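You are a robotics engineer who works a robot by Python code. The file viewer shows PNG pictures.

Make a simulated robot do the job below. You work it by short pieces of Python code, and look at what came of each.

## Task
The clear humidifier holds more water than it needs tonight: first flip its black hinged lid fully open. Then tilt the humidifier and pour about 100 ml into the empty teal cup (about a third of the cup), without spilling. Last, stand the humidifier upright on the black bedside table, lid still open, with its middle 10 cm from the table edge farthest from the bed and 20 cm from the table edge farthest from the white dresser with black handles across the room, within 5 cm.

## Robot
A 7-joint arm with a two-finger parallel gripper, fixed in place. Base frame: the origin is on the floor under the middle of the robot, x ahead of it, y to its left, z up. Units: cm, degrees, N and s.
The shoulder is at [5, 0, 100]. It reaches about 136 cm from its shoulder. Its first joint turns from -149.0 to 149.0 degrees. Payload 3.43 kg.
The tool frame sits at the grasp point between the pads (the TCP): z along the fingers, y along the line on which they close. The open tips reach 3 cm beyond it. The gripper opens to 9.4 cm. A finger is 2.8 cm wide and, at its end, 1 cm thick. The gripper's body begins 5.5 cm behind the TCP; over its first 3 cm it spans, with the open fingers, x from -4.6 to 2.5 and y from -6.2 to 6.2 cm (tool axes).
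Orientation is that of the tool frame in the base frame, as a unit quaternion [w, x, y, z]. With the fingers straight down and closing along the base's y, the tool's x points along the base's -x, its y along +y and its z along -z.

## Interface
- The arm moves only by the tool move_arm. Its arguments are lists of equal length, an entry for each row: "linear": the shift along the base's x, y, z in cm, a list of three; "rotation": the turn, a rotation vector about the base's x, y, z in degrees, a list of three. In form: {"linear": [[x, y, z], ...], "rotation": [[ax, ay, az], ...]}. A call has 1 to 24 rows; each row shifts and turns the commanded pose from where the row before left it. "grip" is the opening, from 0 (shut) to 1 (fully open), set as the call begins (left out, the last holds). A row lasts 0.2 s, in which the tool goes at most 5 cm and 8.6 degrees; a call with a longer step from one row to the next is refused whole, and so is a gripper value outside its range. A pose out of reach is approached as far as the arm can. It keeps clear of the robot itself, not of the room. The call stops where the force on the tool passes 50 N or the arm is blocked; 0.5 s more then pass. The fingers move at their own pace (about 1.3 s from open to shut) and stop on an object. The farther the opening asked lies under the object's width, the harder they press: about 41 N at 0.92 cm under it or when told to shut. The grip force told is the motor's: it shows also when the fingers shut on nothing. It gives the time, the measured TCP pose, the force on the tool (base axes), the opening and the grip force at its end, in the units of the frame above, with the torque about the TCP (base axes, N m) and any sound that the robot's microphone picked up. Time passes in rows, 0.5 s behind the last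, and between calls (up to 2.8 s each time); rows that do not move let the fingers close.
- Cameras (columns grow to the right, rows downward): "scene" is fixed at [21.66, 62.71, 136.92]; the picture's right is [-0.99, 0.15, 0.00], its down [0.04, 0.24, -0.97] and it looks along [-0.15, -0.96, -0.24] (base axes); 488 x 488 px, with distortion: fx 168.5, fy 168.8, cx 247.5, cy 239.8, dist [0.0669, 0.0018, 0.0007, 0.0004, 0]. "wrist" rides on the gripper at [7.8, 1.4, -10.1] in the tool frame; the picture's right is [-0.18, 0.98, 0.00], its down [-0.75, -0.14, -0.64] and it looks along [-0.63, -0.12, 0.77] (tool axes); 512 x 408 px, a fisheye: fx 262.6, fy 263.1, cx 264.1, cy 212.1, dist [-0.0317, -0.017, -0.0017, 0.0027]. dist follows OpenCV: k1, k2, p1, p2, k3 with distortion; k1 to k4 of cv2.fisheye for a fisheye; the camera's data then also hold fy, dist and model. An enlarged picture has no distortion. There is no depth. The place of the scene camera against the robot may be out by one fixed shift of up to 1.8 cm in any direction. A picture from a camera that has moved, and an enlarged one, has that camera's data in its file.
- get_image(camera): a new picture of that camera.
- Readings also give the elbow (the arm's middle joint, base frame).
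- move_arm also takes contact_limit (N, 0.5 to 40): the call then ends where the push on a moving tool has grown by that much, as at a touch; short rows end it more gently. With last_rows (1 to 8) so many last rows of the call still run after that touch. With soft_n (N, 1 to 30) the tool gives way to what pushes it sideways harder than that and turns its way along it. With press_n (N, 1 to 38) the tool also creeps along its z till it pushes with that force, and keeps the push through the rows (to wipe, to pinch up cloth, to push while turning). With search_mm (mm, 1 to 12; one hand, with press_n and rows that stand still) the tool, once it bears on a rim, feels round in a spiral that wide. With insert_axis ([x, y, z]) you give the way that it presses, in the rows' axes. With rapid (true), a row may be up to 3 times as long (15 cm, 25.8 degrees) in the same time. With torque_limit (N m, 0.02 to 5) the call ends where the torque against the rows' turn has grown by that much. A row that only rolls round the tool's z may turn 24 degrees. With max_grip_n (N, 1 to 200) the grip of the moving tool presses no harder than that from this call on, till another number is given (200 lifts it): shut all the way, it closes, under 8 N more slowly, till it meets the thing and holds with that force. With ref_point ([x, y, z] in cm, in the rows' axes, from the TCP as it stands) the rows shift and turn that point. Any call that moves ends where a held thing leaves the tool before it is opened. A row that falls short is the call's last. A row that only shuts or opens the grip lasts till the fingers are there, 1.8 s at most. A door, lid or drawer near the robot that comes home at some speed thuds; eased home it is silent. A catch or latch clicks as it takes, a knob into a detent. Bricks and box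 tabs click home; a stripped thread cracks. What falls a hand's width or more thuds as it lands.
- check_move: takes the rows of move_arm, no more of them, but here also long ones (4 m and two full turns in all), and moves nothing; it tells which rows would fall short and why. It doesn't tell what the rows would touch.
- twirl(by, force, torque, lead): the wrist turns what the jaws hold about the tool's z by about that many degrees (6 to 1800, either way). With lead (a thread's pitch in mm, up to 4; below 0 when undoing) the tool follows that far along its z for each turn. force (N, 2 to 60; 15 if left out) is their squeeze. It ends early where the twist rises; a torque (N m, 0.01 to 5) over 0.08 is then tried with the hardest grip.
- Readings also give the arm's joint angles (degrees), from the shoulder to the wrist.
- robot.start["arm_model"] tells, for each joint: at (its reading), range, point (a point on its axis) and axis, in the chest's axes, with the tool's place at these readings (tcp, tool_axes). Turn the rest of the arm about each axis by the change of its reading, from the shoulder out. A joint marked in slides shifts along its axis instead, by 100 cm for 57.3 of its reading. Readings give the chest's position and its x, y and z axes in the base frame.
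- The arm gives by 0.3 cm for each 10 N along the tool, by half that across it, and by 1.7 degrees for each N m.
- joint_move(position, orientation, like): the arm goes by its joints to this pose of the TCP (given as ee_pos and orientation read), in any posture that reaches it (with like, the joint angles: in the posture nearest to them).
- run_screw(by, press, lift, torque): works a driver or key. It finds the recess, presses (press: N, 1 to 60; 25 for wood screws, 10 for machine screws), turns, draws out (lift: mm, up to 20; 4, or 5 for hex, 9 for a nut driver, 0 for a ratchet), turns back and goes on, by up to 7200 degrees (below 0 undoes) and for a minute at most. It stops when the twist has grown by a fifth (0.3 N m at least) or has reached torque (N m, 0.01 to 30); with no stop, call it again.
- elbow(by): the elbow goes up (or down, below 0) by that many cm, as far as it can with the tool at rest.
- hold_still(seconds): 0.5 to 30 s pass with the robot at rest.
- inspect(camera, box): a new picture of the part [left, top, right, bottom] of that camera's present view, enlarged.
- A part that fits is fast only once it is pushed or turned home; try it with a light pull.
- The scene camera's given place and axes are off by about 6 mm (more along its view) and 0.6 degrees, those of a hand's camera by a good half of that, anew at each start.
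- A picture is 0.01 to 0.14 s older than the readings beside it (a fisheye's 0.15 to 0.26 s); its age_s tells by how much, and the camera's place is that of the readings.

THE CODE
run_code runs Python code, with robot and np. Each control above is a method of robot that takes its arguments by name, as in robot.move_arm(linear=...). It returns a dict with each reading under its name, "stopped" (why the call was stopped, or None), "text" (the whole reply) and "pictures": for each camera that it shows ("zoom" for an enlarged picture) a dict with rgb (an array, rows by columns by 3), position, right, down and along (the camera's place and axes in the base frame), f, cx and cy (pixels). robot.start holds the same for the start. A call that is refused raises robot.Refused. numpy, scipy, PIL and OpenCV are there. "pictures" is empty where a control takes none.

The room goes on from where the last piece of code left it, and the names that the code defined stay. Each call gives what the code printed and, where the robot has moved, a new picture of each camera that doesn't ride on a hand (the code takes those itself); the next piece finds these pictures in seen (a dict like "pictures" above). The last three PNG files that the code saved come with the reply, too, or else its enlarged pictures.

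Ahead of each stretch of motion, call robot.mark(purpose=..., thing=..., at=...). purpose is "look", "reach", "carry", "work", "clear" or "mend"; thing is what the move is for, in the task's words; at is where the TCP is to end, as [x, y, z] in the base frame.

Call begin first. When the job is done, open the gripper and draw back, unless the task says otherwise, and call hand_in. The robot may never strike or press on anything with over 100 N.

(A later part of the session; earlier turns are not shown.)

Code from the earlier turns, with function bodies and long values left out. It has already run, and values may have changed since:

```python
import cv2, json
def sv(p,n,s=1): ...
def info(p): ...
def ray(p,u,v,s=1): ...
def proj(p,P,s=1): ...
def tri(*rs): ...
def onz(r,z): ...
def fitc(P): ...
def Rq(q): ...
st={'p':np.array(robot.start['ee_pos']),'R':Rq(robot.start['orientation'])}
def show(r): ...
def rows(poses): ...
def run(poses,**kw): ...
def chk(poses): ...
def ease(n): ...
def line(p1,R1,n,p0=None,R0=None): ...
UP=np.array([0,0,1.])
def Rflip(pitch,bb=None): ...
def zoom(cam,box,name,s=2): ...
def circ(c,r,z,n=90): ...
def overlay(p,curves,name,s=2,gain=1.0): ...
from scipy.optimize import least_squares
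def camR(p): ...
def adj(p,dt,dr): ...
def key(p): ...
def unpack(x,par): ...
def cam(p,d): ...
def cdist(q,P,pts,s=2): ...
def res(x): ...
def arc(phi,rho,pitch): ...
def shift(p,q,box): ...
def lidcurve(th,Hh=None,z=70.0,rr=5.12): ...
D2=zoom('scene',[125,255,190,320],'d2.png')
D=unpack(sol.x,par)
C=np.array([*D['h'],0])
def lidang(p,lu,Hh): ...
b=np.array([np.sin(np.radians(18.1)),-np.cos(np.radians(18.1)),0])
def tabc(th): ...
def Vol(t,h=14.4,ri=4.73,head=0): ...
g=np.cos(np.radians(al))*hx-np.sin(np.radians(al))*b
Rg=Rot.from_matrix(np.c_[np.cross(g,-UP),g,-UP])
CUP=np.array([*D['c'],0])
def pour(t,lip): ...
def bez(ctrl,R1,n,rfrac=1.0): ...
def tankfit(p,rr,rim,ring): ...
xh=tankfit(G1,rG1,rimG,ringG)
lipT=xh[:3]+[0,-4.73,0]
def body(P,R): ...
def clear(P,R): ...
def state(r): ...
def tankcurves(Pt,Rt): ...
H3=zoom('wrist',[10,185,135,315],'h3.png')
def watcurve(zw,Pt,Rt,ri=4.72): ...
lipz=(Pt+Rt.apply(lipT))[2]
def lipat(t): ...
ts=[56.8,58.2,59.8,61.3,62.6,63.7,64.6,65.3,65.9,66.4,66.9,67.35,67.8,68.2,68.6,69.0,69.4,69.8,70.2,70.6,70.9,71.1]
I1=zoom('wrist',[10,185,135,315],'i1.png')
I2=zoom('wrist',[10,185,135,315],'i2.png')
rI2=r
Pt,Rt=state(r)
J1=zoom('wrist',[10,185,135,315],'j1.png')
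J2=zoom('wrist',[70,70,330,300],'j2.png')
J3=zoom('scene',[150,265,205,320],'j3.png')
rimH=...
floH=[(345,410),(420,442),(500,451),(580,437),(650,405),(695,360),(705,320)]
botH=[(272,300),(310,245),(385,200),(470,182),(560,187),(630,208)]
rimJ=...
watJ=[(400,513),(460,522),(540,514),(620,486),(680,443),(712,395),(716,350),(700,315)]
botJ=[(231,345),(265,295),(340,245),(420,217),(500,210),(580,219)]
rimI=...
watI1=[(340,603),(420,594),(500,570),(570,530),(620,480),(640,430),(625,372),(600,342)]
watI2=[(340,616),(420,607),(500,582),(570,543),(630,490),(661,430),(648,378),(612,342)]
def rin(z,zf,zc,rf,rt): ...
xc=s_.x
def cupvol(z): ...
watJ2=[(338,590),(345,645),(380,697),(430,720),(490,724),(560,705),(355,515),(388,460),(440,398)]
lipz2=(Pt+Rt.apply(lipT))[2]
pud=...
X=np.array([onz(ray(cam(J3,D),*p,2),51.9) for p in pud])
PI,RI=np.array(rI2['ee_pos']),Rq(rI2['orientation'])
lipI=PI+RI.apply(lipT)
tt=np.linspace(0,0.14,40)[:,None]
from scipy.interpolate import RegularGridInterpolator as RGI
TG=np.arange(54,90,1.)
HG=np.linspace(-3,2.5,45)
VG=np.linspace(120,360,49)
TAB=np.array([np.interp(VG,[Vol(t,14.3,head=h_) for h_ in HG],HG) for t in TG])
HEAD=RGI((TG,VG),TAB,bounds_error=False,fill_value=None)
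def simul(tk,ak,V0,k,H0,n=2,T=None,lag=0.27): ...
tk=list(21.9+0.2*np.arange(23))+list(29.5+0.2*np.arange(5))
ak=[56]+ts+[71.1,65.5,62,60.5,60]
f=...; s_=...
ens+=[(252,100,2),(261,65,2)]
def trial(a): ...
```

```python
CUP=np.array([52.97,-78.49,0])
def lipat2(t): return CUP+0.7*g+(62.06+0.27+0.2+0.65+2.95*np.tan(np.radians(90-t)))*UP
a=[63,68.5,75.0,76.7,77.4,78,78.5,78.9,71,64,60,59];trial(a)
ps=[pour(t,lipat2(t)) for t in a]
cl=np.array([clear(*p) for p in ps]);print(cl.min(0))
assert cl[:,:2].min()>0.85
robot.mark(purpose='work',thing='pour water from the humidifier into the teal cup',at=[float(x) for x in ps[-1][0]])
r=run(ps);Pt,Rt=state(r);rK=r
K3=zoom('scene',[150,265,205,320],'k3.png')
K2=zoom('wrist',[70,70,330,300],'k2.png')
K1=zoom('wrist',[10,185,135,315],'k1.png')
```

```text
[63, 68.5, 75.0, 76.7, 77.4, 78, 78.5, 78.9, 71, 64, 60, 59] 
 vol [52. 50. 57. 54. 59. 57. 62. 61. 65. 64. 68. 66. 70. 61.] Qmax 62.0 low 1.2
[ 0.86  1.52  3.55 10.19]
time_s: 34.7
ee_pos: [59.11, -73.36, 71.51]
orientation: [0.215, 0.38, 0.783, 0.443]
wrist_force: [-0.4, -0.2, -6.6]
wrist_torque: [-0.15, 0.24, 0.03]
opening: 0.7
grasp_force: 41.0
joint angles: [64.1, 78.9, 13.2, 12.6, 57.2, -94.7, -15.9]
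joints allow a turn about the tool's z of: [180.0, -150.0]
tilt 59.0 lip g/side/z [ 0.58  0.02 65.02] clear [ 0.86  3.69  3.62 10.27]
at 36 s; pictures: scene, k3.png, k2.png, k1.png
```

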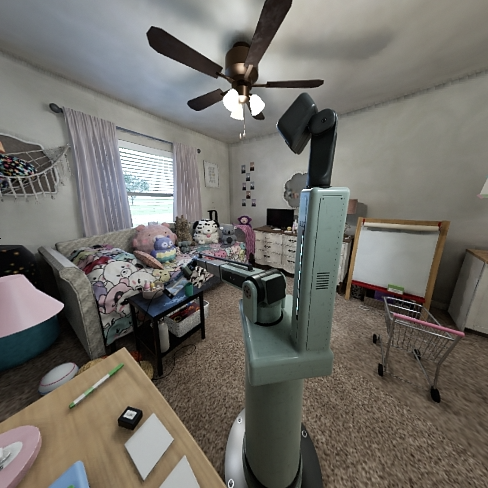

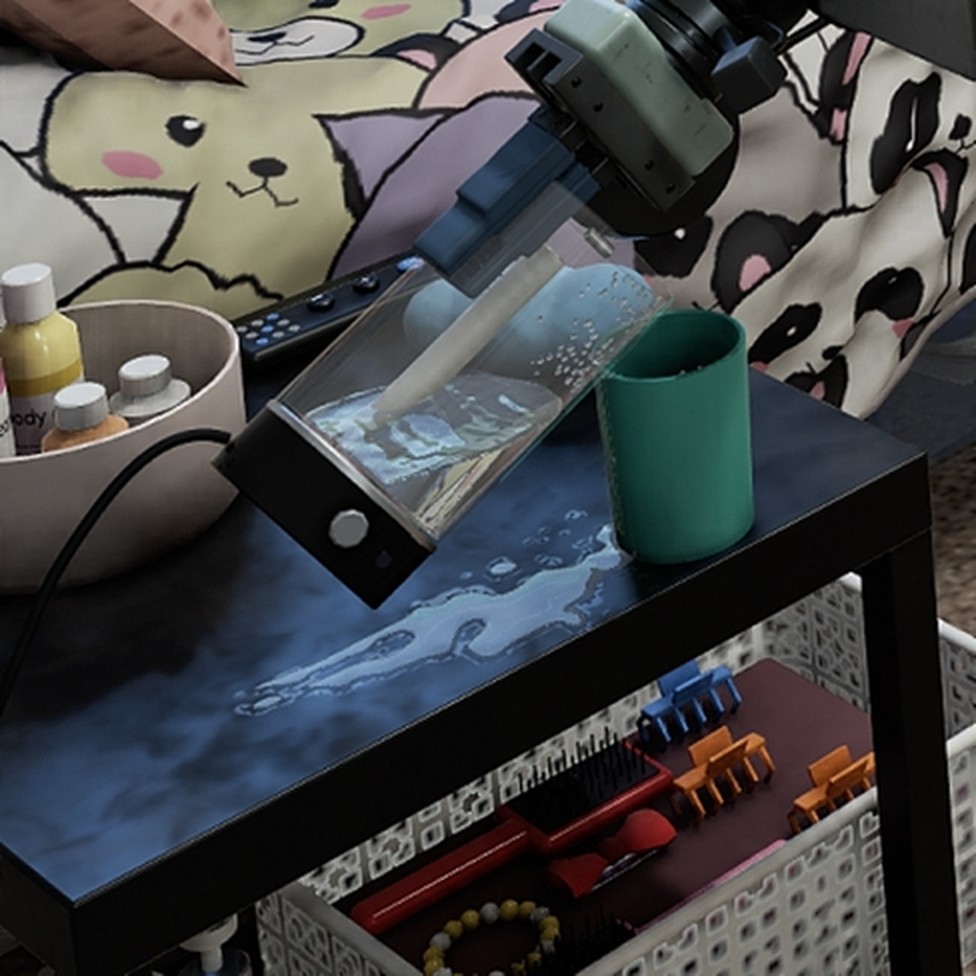

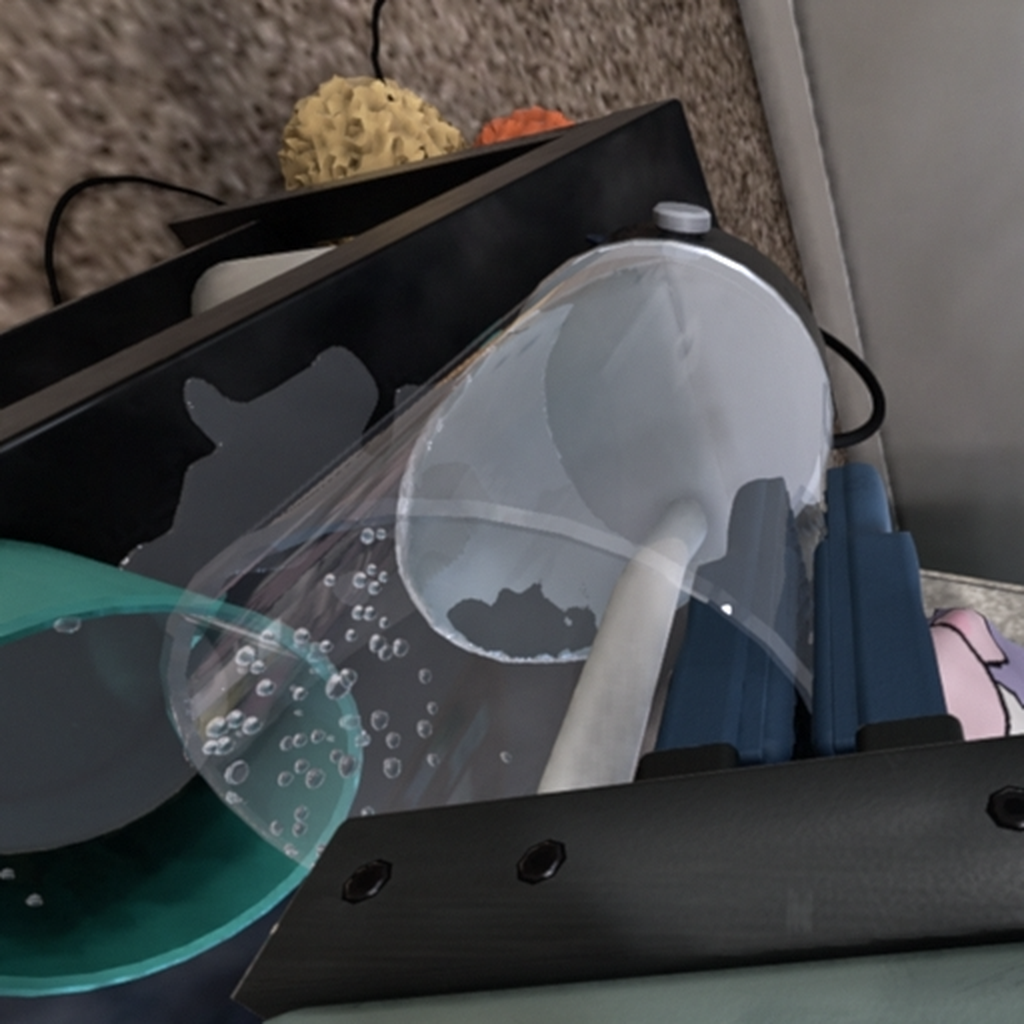

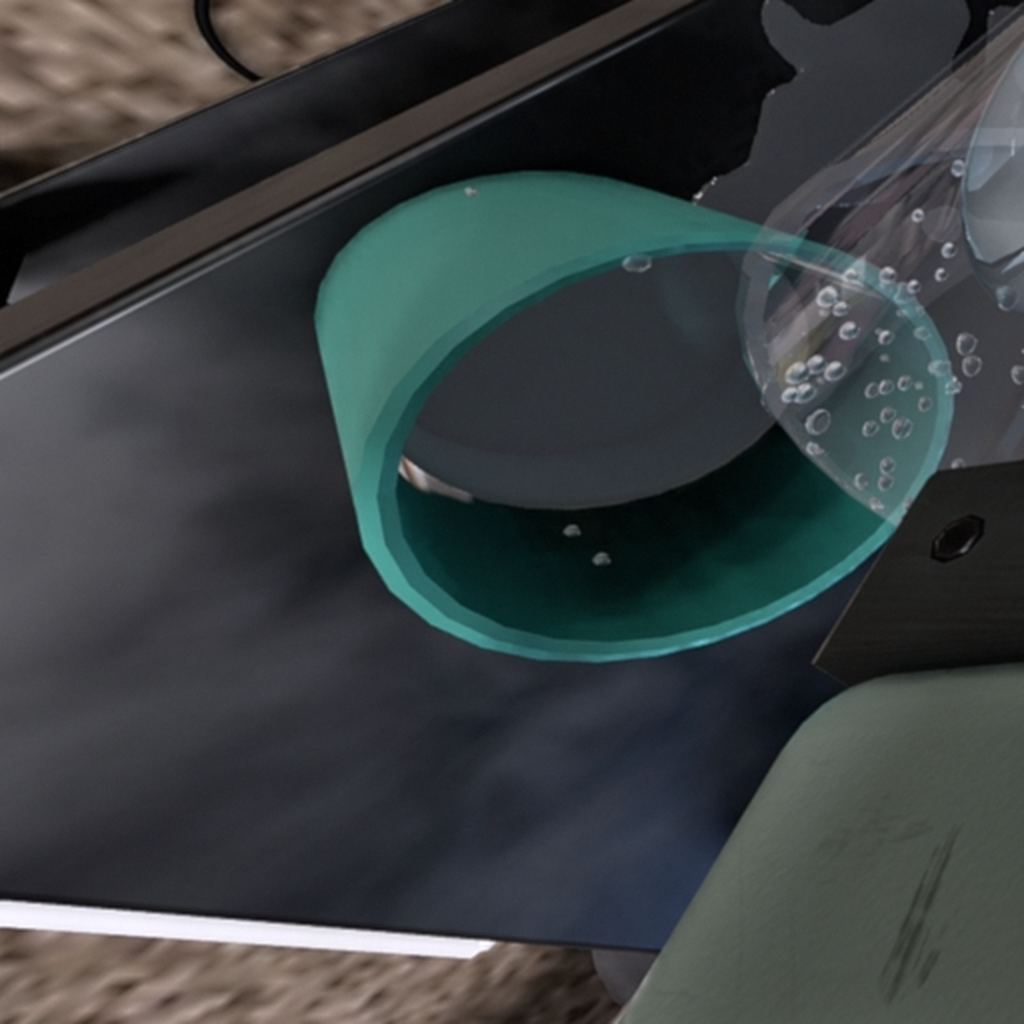

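```python
rimK=[(357,490),(365,445),(415,365),(500,296),(600,255),(710,237),(800,248),(890,285),(940,345),(953,410),(930,480),(860,570),(760,626),(660,656),(580,661),(500,651),(430,622),(385,583)]
watK=[(470,497),(540,509),(610,506),(680,486),(740,453),(775,425)]
botK=[(316,305),(335,262),(385,213),(450,182),(530,170),(600,175)]
def f(x):
    zc,rc,zf,rb,zJ,zK=x[:6];cH,cJ,cK=x[6:8],x[8:10],x[10:12];zt=x[12]
    R_=lambda z:rb-0.27+(rc-rb)*(z-zt)/(zc-zt)
    return np.r_[cdist(cam(H3,D),circ(cH,rc,zc),rimH),cdist(cam(H3,D),circ(cH,R_(zf),zf),floH),cdist(cam(H3,D),circ(cH,rb,zt),botH),
      cdist(cam(J1,D),circ(cJ,rc,zc),rimJ),cdist(cam(J1,D),circ(cJ,R_(zJ),zJ),watJ),cdist(cam(J1,D),circ(cJ,rb,zt),botJ),
      cdist(cam(K1,D),circ(cK,rc,zc),rimK),cdist(cam(K1,D),circ(cK,R_(zK),zK),watK),cdist(cam(K1,D),circ(cK,rb,zt),botK),(zc-zt-10)*40]
s_=least_squares(f,[62,3.6,52.3,3.2,54,56]+list(CUP[:2])*3+[51.9]);x=s_.x;print(x,np.std(s_.fun))
def cv(z):
    R_=lambda z:x[3]-0.27+(x[1]-x[3])*(z-x[12])/(x[0]-x[12]);r0,r1=R_(x[2]),R_(z);return np.pi*(z-x[2])*(r0*r0+r0*r1+r1*r1)/3
print('full',cv(x[0]),'before',cv(x[4]),'now',cv(x[5]))
```

```text
[ 62.28   3.54  52.85   3.16  54.35  56.75  52.99 -78.35  52.89 -78.41
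  52.99 -78.45  52.28] 2.6665927893045134
full 283.9637050661623 before 40.74373184873088 now 109.5638183727051
at 36 s; pictures: none, as the robot has not moved
```

```python
A_=np.array([*D['A'][:2],0]);B_=np.array([*D['B'][:2],0]);u=(B_-A_)/np.linalg.norm(B_-A_);nn=np.array([-u[1],u[0],0]);print(u,nn)
print('third corner',onz(ray(cam(D2,D),62,626,2),51.86),'puddle',np.c_[(X-A_)@u,(X-A_)@nn].T)
TG_=A_+20*u+11*nn;print(TG_)
Pf=TG_-Rg.apply([xh[0],xh[1],0])+66.8*UP;print(Pf)
lipA=st['p']+st['R'].apply(lipT);lipB=Pf+1.2*UP+Rg.apply(lipT)
ps=[]
for s in ease(16):
    t=59*(1-s);lip=lipA+(lipB-lipA)*s;lip[2]+=2.2*np.sin(np.pi*s)
    ps.append(pour(t,lip));print(round(t,1),lip,clear(*ps[-1]))
```

```text
[-0.71 -0.71  0.  ] [ 0.71 -0.71  0.  ]
third corner [102.97 -83.25  51.86] puddle [[10.79 12.91 17.81 20.71 22.45 22.92 24.94 27.03 29.17 28.11 25.92 23.62
  20.48 19.29 19.54 17.15 14.47]
 [ 7.16  8.06  7.72  7.48  6.94  5.6   6.27  5.31  6.86  3.86  3.23  2.17
   1.72  2.67  4.31  4.91  5.31]]
[ 66.51 -75.22   0.  ]
[ 70.01 -72.15  66.8 ]
58.0 [ 53.68 -78.06  65.18] [ 1.05  3.85  3.5  10.14]
55.8 [ 54.03 -78.06  65.66] [1.45 4.42 3.41 9.92]
52.7 [ 54.51 -78.07  66.33] [1.99 5.24 3.3  9.61]
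48.9 [ 55.11 -78.07  67.12] [2.61 6.24 3.19 9.25]
44.5 [ 55.79 -78.08  67.97] [3.26 7.36 3.06 8.83]
39.8 [ 56.54 -78.08  68.81] [3.87 8.51 2.91 8.39]
34.7 [ 57.34 -78.09  69.57] [4.38 9.62 2.73 7.95]
29.5 [ 58.15 -78.1   70.19] [ 4.74 10.59  2.5   7.52]
24.3 [ 58.97 -78.1   70.64] [ 4.97 11.42  2.24  7.11]
19.2 [ 59.76 -78.11  70.92] [ 5.12 12.11  1.96  6.77]
14.5 [ 60.51 -78.12  71.06] [ 5.2  12.67  1.69  6.5 ]
10.1 [ 61.2  -78.12  71.11] [ 5.23 13.13  1.47  6.28]
6.3 [ 61.79 -78.13  71.1 ] [ 5.25 13.51  1.31  6.14]
3.2 [ 62.28 -78.13  71.06] [ 5.28 13.81  1.21  6.06]
1.0 [ 62.62 -78.14  71.03] [ 5.3  14.02  1.17  6.02]
-0.0 [ 62.78 -78.14  71.02] [ 5.31 14.12  1.16  6.  ]
at 36 s; pictures: none, as the robot has not moved
```

```python
robot.mark(purpose='carry',thing='clear humidifier',at=[float(x) for x in Pf])
r=run(ps)
r=run([(Pf+dz*UP,Rg) for dz in (0.8,0.45,0.2,0.05,-0.05,-0.12)],contact_limit=6)
L1=zoom('scene',[140,255,205,320],'l1.png')
W7=robot.get_image(camera='wrist')['pictures']['wrist'];sv(W7,'w7.png',2)
```

```text
time_s: 39.7
ee_pos: [69.99, -72.13, 67.96]
orientation: [-0.001, 0.438, 0.899, 0.0]
wrist_force: [-0.1, 0.2, -6.0]
wrist_torque: [0.33, -0.28, 0.0]
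opening: 0.7
grasp_force: 40.9
joint angles: [47.9, 82.9, 14.0, 13.4, 0.0, -83.0, 4.1]
joints allow a turn about the tool's z of: [160.0, -170.0]
time_s: 41.1
ee_pos: [69.99, -72.15, 66.92]
orientation: [-0.001, 0.439, 0.899, -0.002]
wrist_force: [-1.3, -0.8, 0.8]
wrist_torque: [0.18, -0.18, -0.05]
opening: 0.7
grasp_force: 41.3
joint angles: [47.9, 82.3, 14.0, 13.4, -0.3, -82.3, 4.2]
joints allow a turn about the tool's z of: [160.0, -170.0]
at 41 s; pictures: scene, l1.png, w7.png
```

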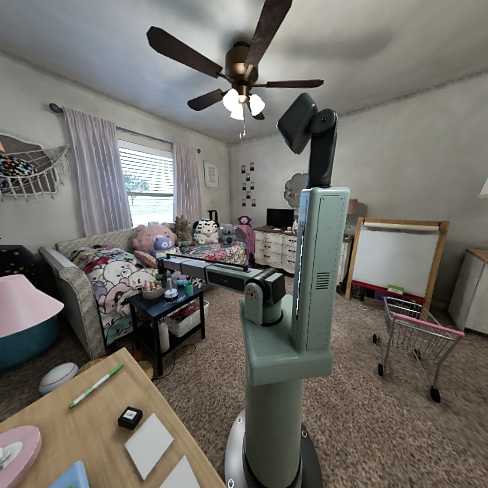

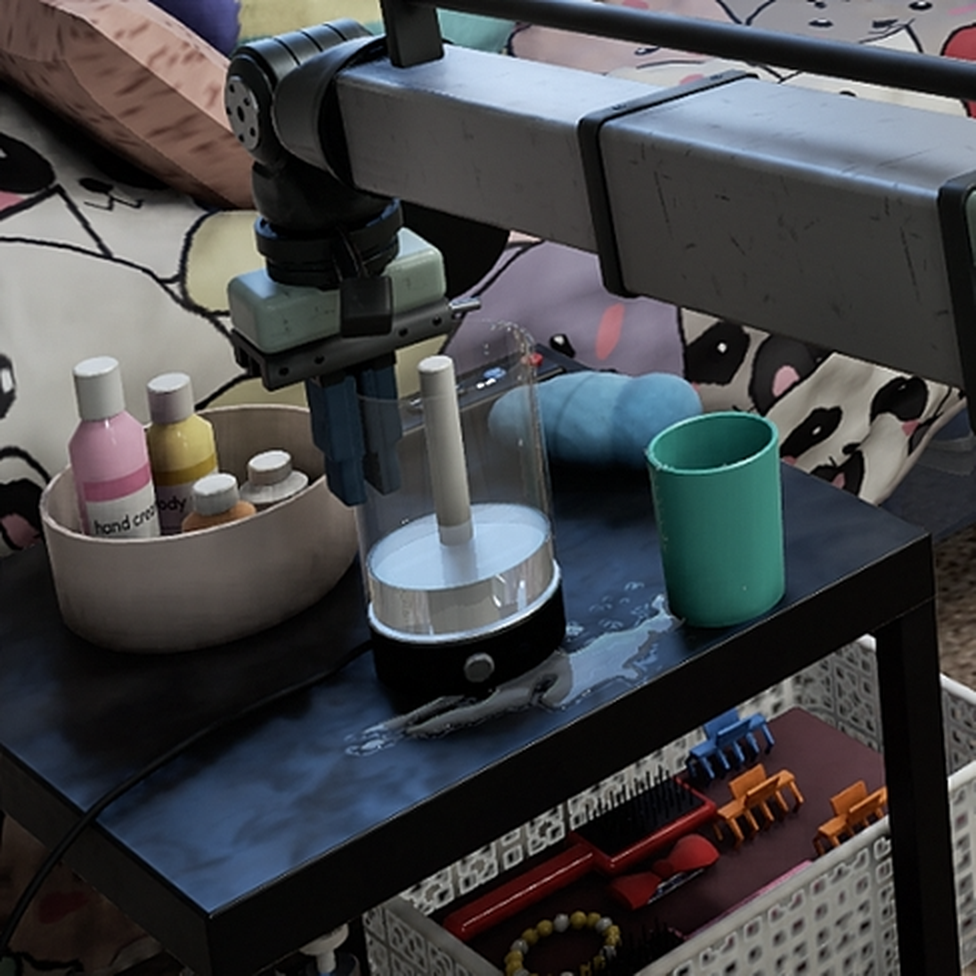

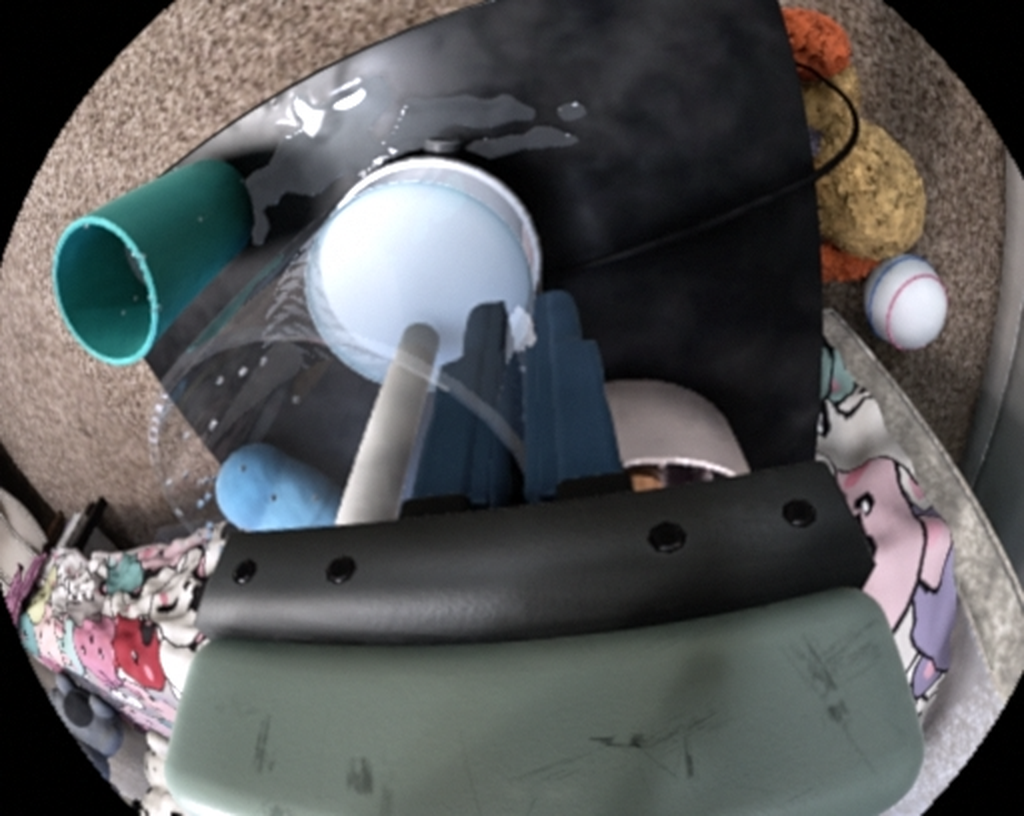

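```python
Pe=Pf+21*UP-7*b
robot.mark(purpose='clear',thing='clear humidifier',at=[float(x) for x in Pe])
r=run([(st['p'],st['R'])],grip=0.34)
if r['opening']>2.5:
    r=run(bez([Pf+8*UP,Pf+14*UP,Pf+19*UP-1*b,Pe],Rg,10))
M1=zoom('scene',[135,245,210,320],'m1.png')
W8=robot.get_image(camera='wrist')['pictures']['wrist']
sh=TG_-C
overlay(cam(W8,D),[circ(TG_,4.98,69.85),lidcurve(100)+sh,circ(CUP,3.58,62),tabc(100)+sh,circ(TG_,5.02,55.37)],'o1.png',gain=1.3)
M2=zoom('scene',[100,250,230,380],'m2.png')
```

```text
time_s: 43.0
ee_pos: [69.96, -72.05, 66.95]
orientation: [-0.001, 0.439, 0.899, -0.002]
wrist_force: [0.0, 0.0, 0.1]
mean force: [-0.4, -0.18, -1.56]
wrist_torque: [0.04, -0.03, 0.01]
opening: 3.21
grasp_force: 0.0
joint angles: [47.9, 82.3, 14.0, 13.4, -0.3, -82.4, 4.2]
joints allow a turn about the tool's z of: [160.0, -170.0]
time_s: 45.4
ee_pos: [67.84, -65.68, 87.89]
orientation: [-0.001, 0.439, 0.899, -0.002]
wrist_force: [0.2, 0.1, 0.3]
wrist_torque: [-0.02, 0.01, -0.06]
opening: 3.21
grasp_force: 0.0
joint angles: [46.2, 95.0, 12.1, 11.5, -0.3, -95.0, 5.9]
joints allow a turn about the tool's z of: [160.0, -170.0]
at 45 s; pictures: scene, m1.png, o1.png, m2.png
```

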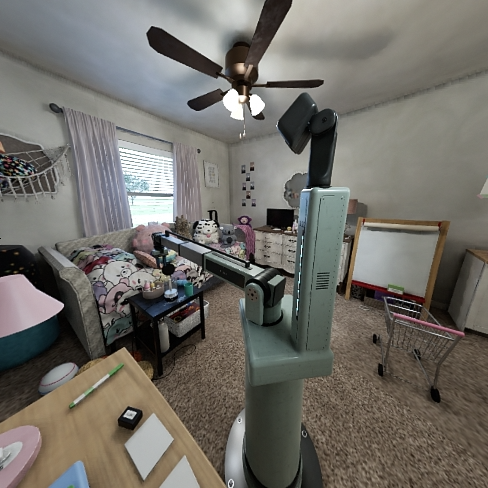

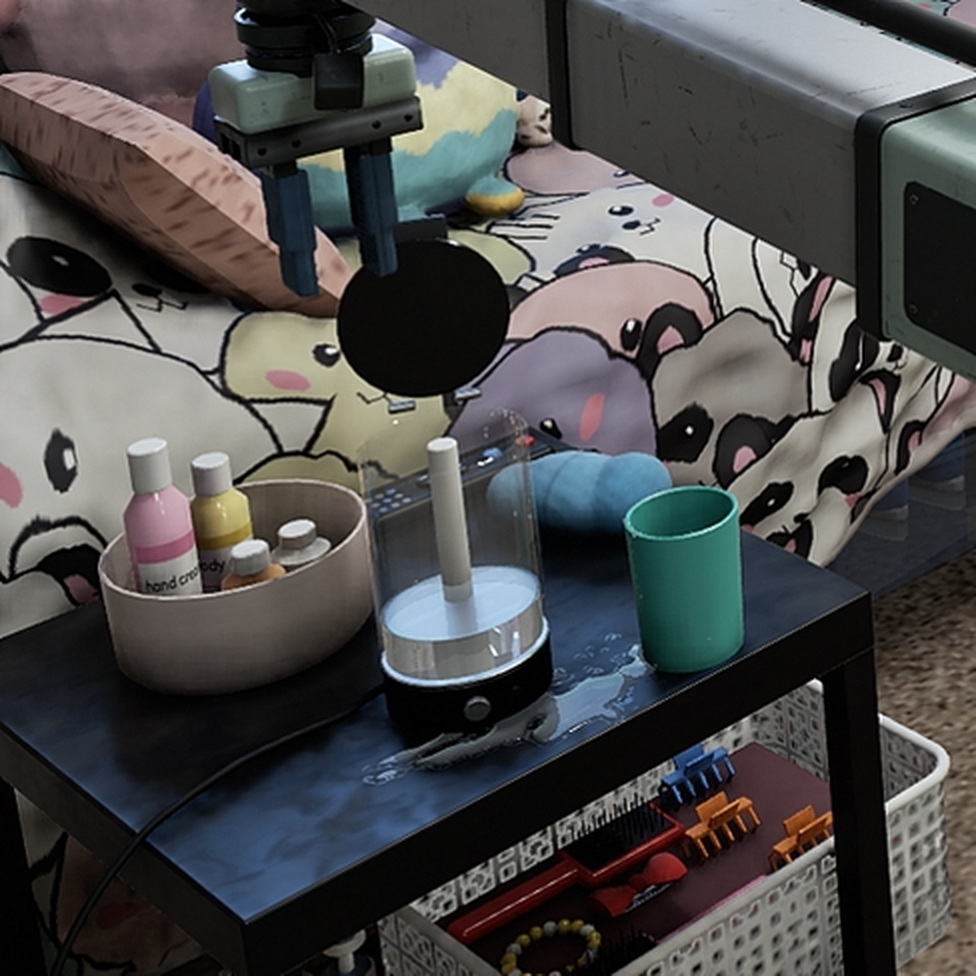

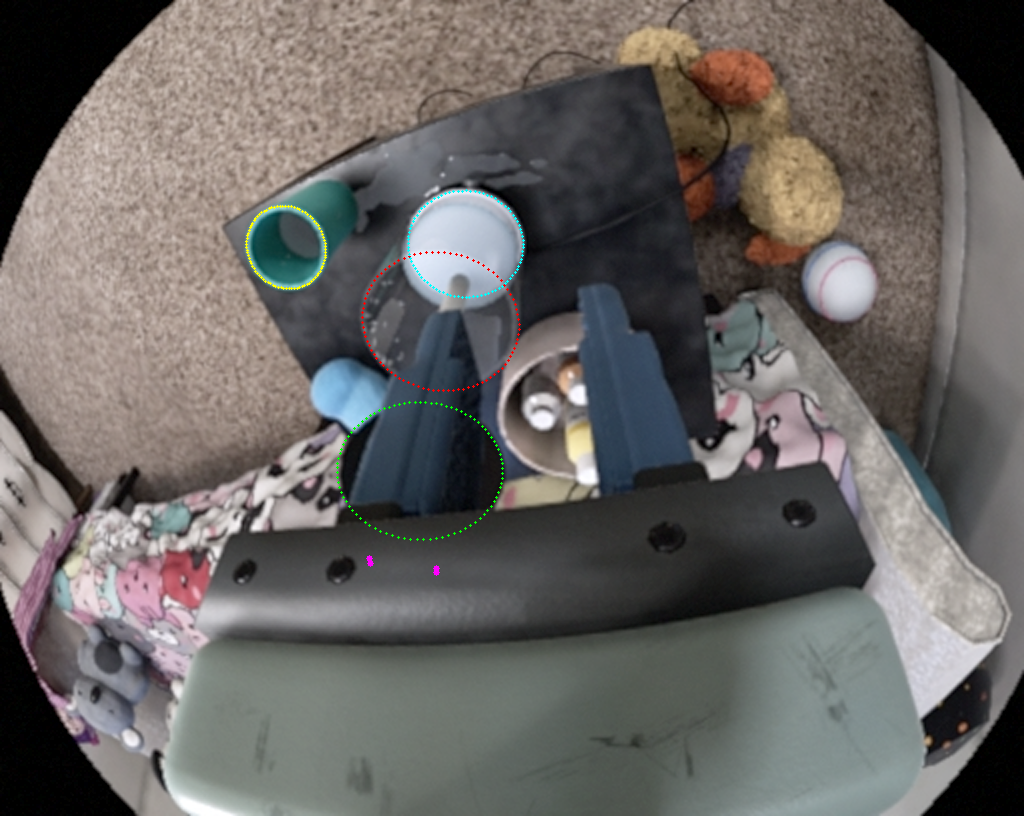

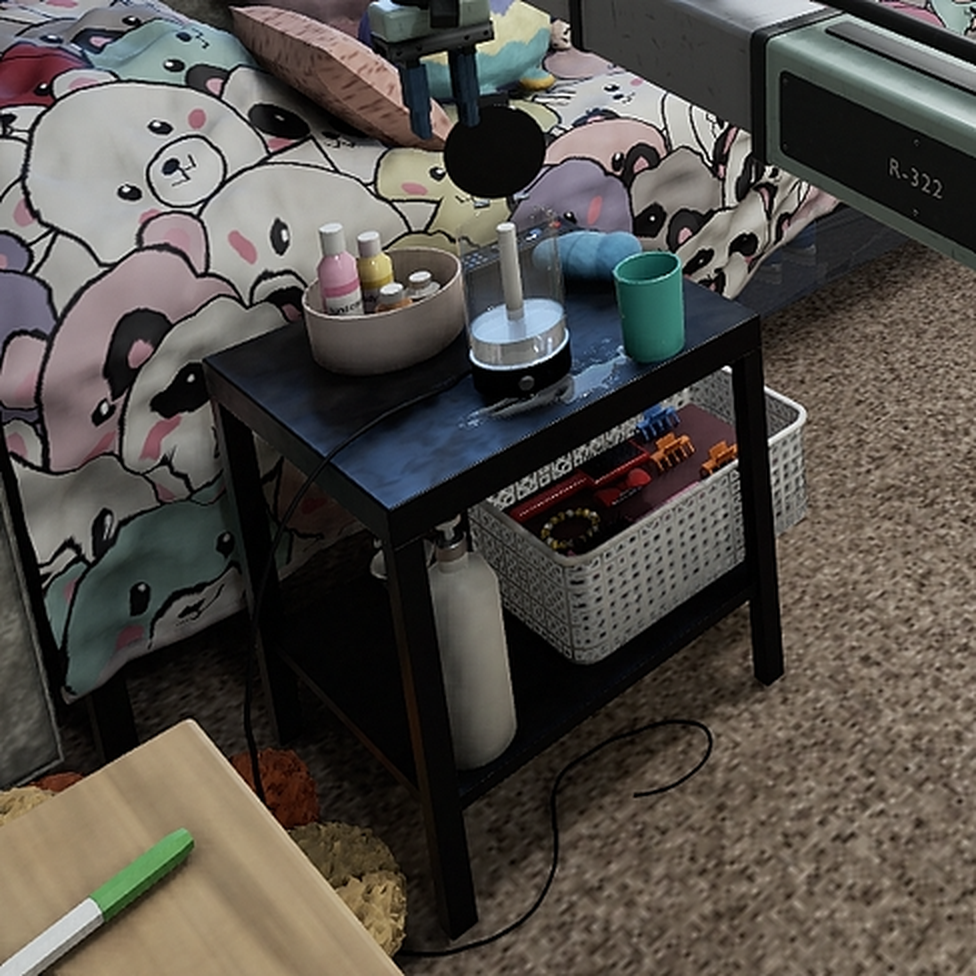

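```python
w=cam(W8,D)
a_,b_,c_=[onz(ray(w,*p,2),51.86) for p in [(650,66),(224,229),(715,435)]]
dist=lambda p,q: abs(np.cross(q-p,np.r_[TG_[:2],51.86]-p)[2])/np.linalg.norm(q-p)
print(a_,b_,c_,dist(a_,b_),dist(a_,c_))
N1=zoom('scene',[160,283,182,305],'n1.png')
overlay(cam(N1,D),[circ(TG_,4.72,58.4),circ(TG_,5.02,55.37)],'o1.png')
```

```text
[ 72.92 -53.46  51.86] [ 42.21 -84.42  51.86] [102.87 -83.89  51.86] 10.769181294271613 19.831678290700616
at 45 s; pictures: n1.png, o1.png
```

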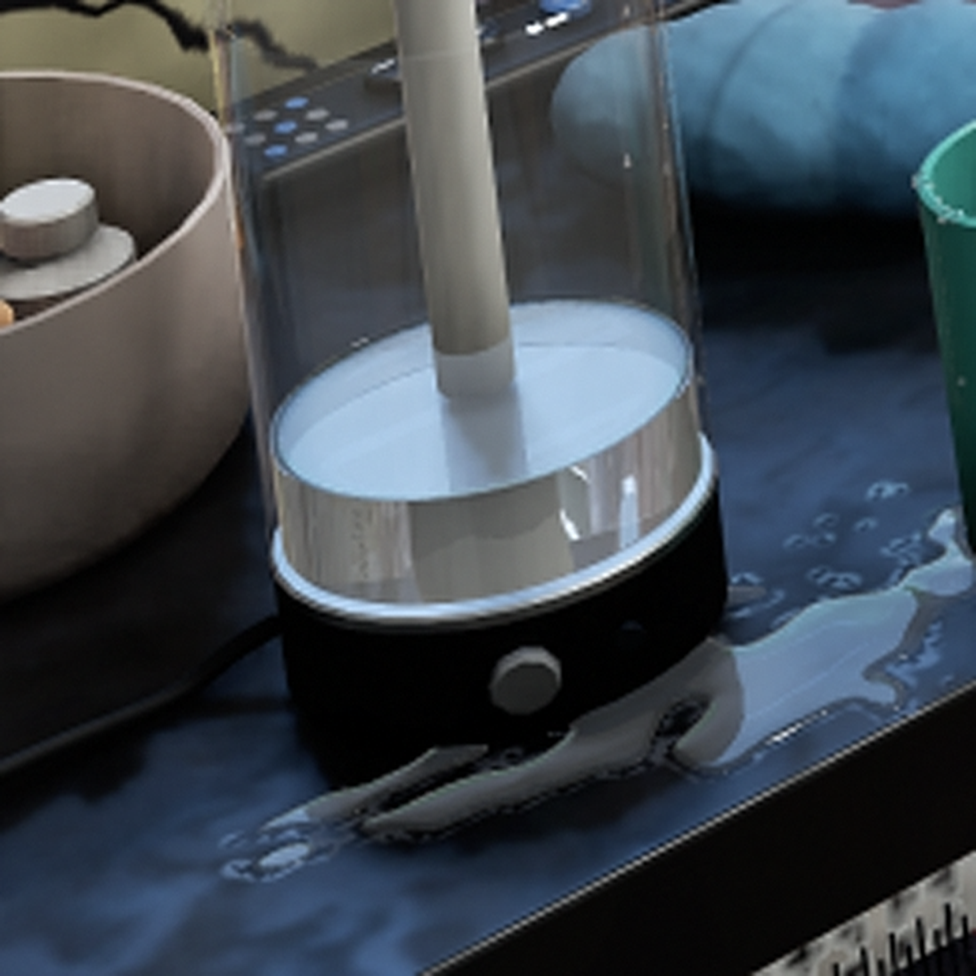

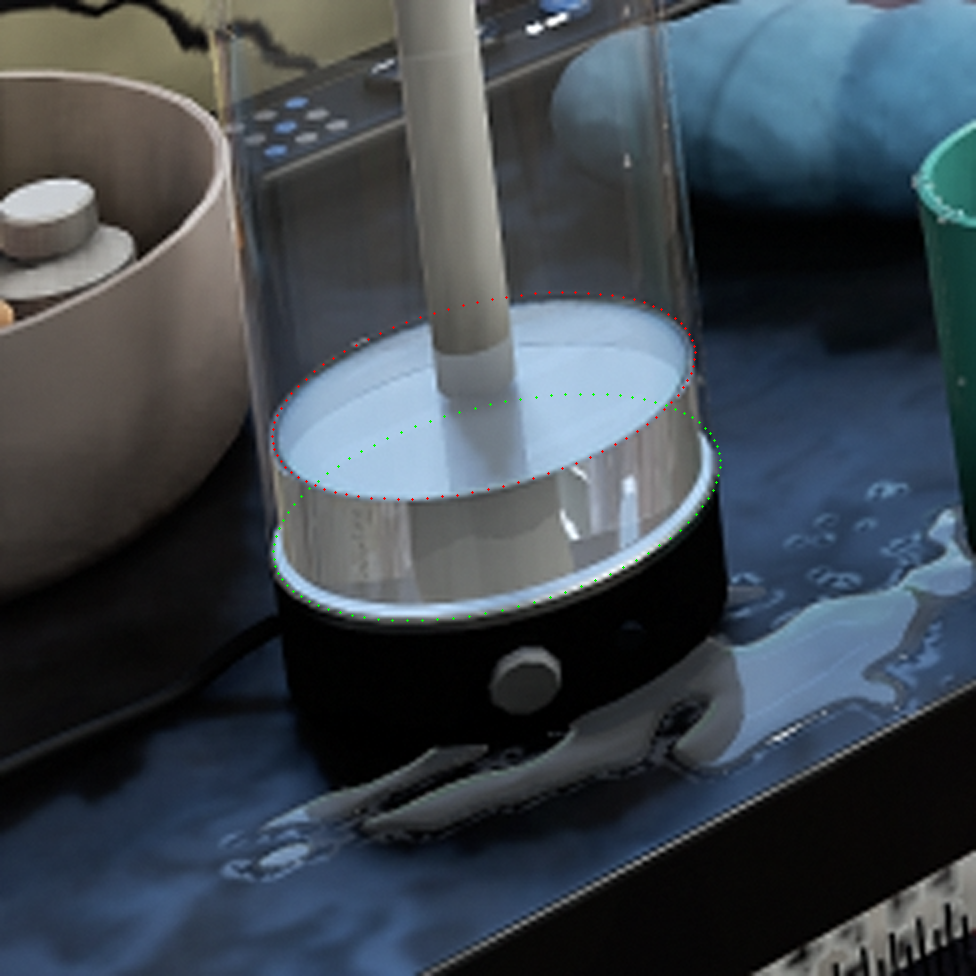

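Request:
hand_in()

```text
Handed in.
```

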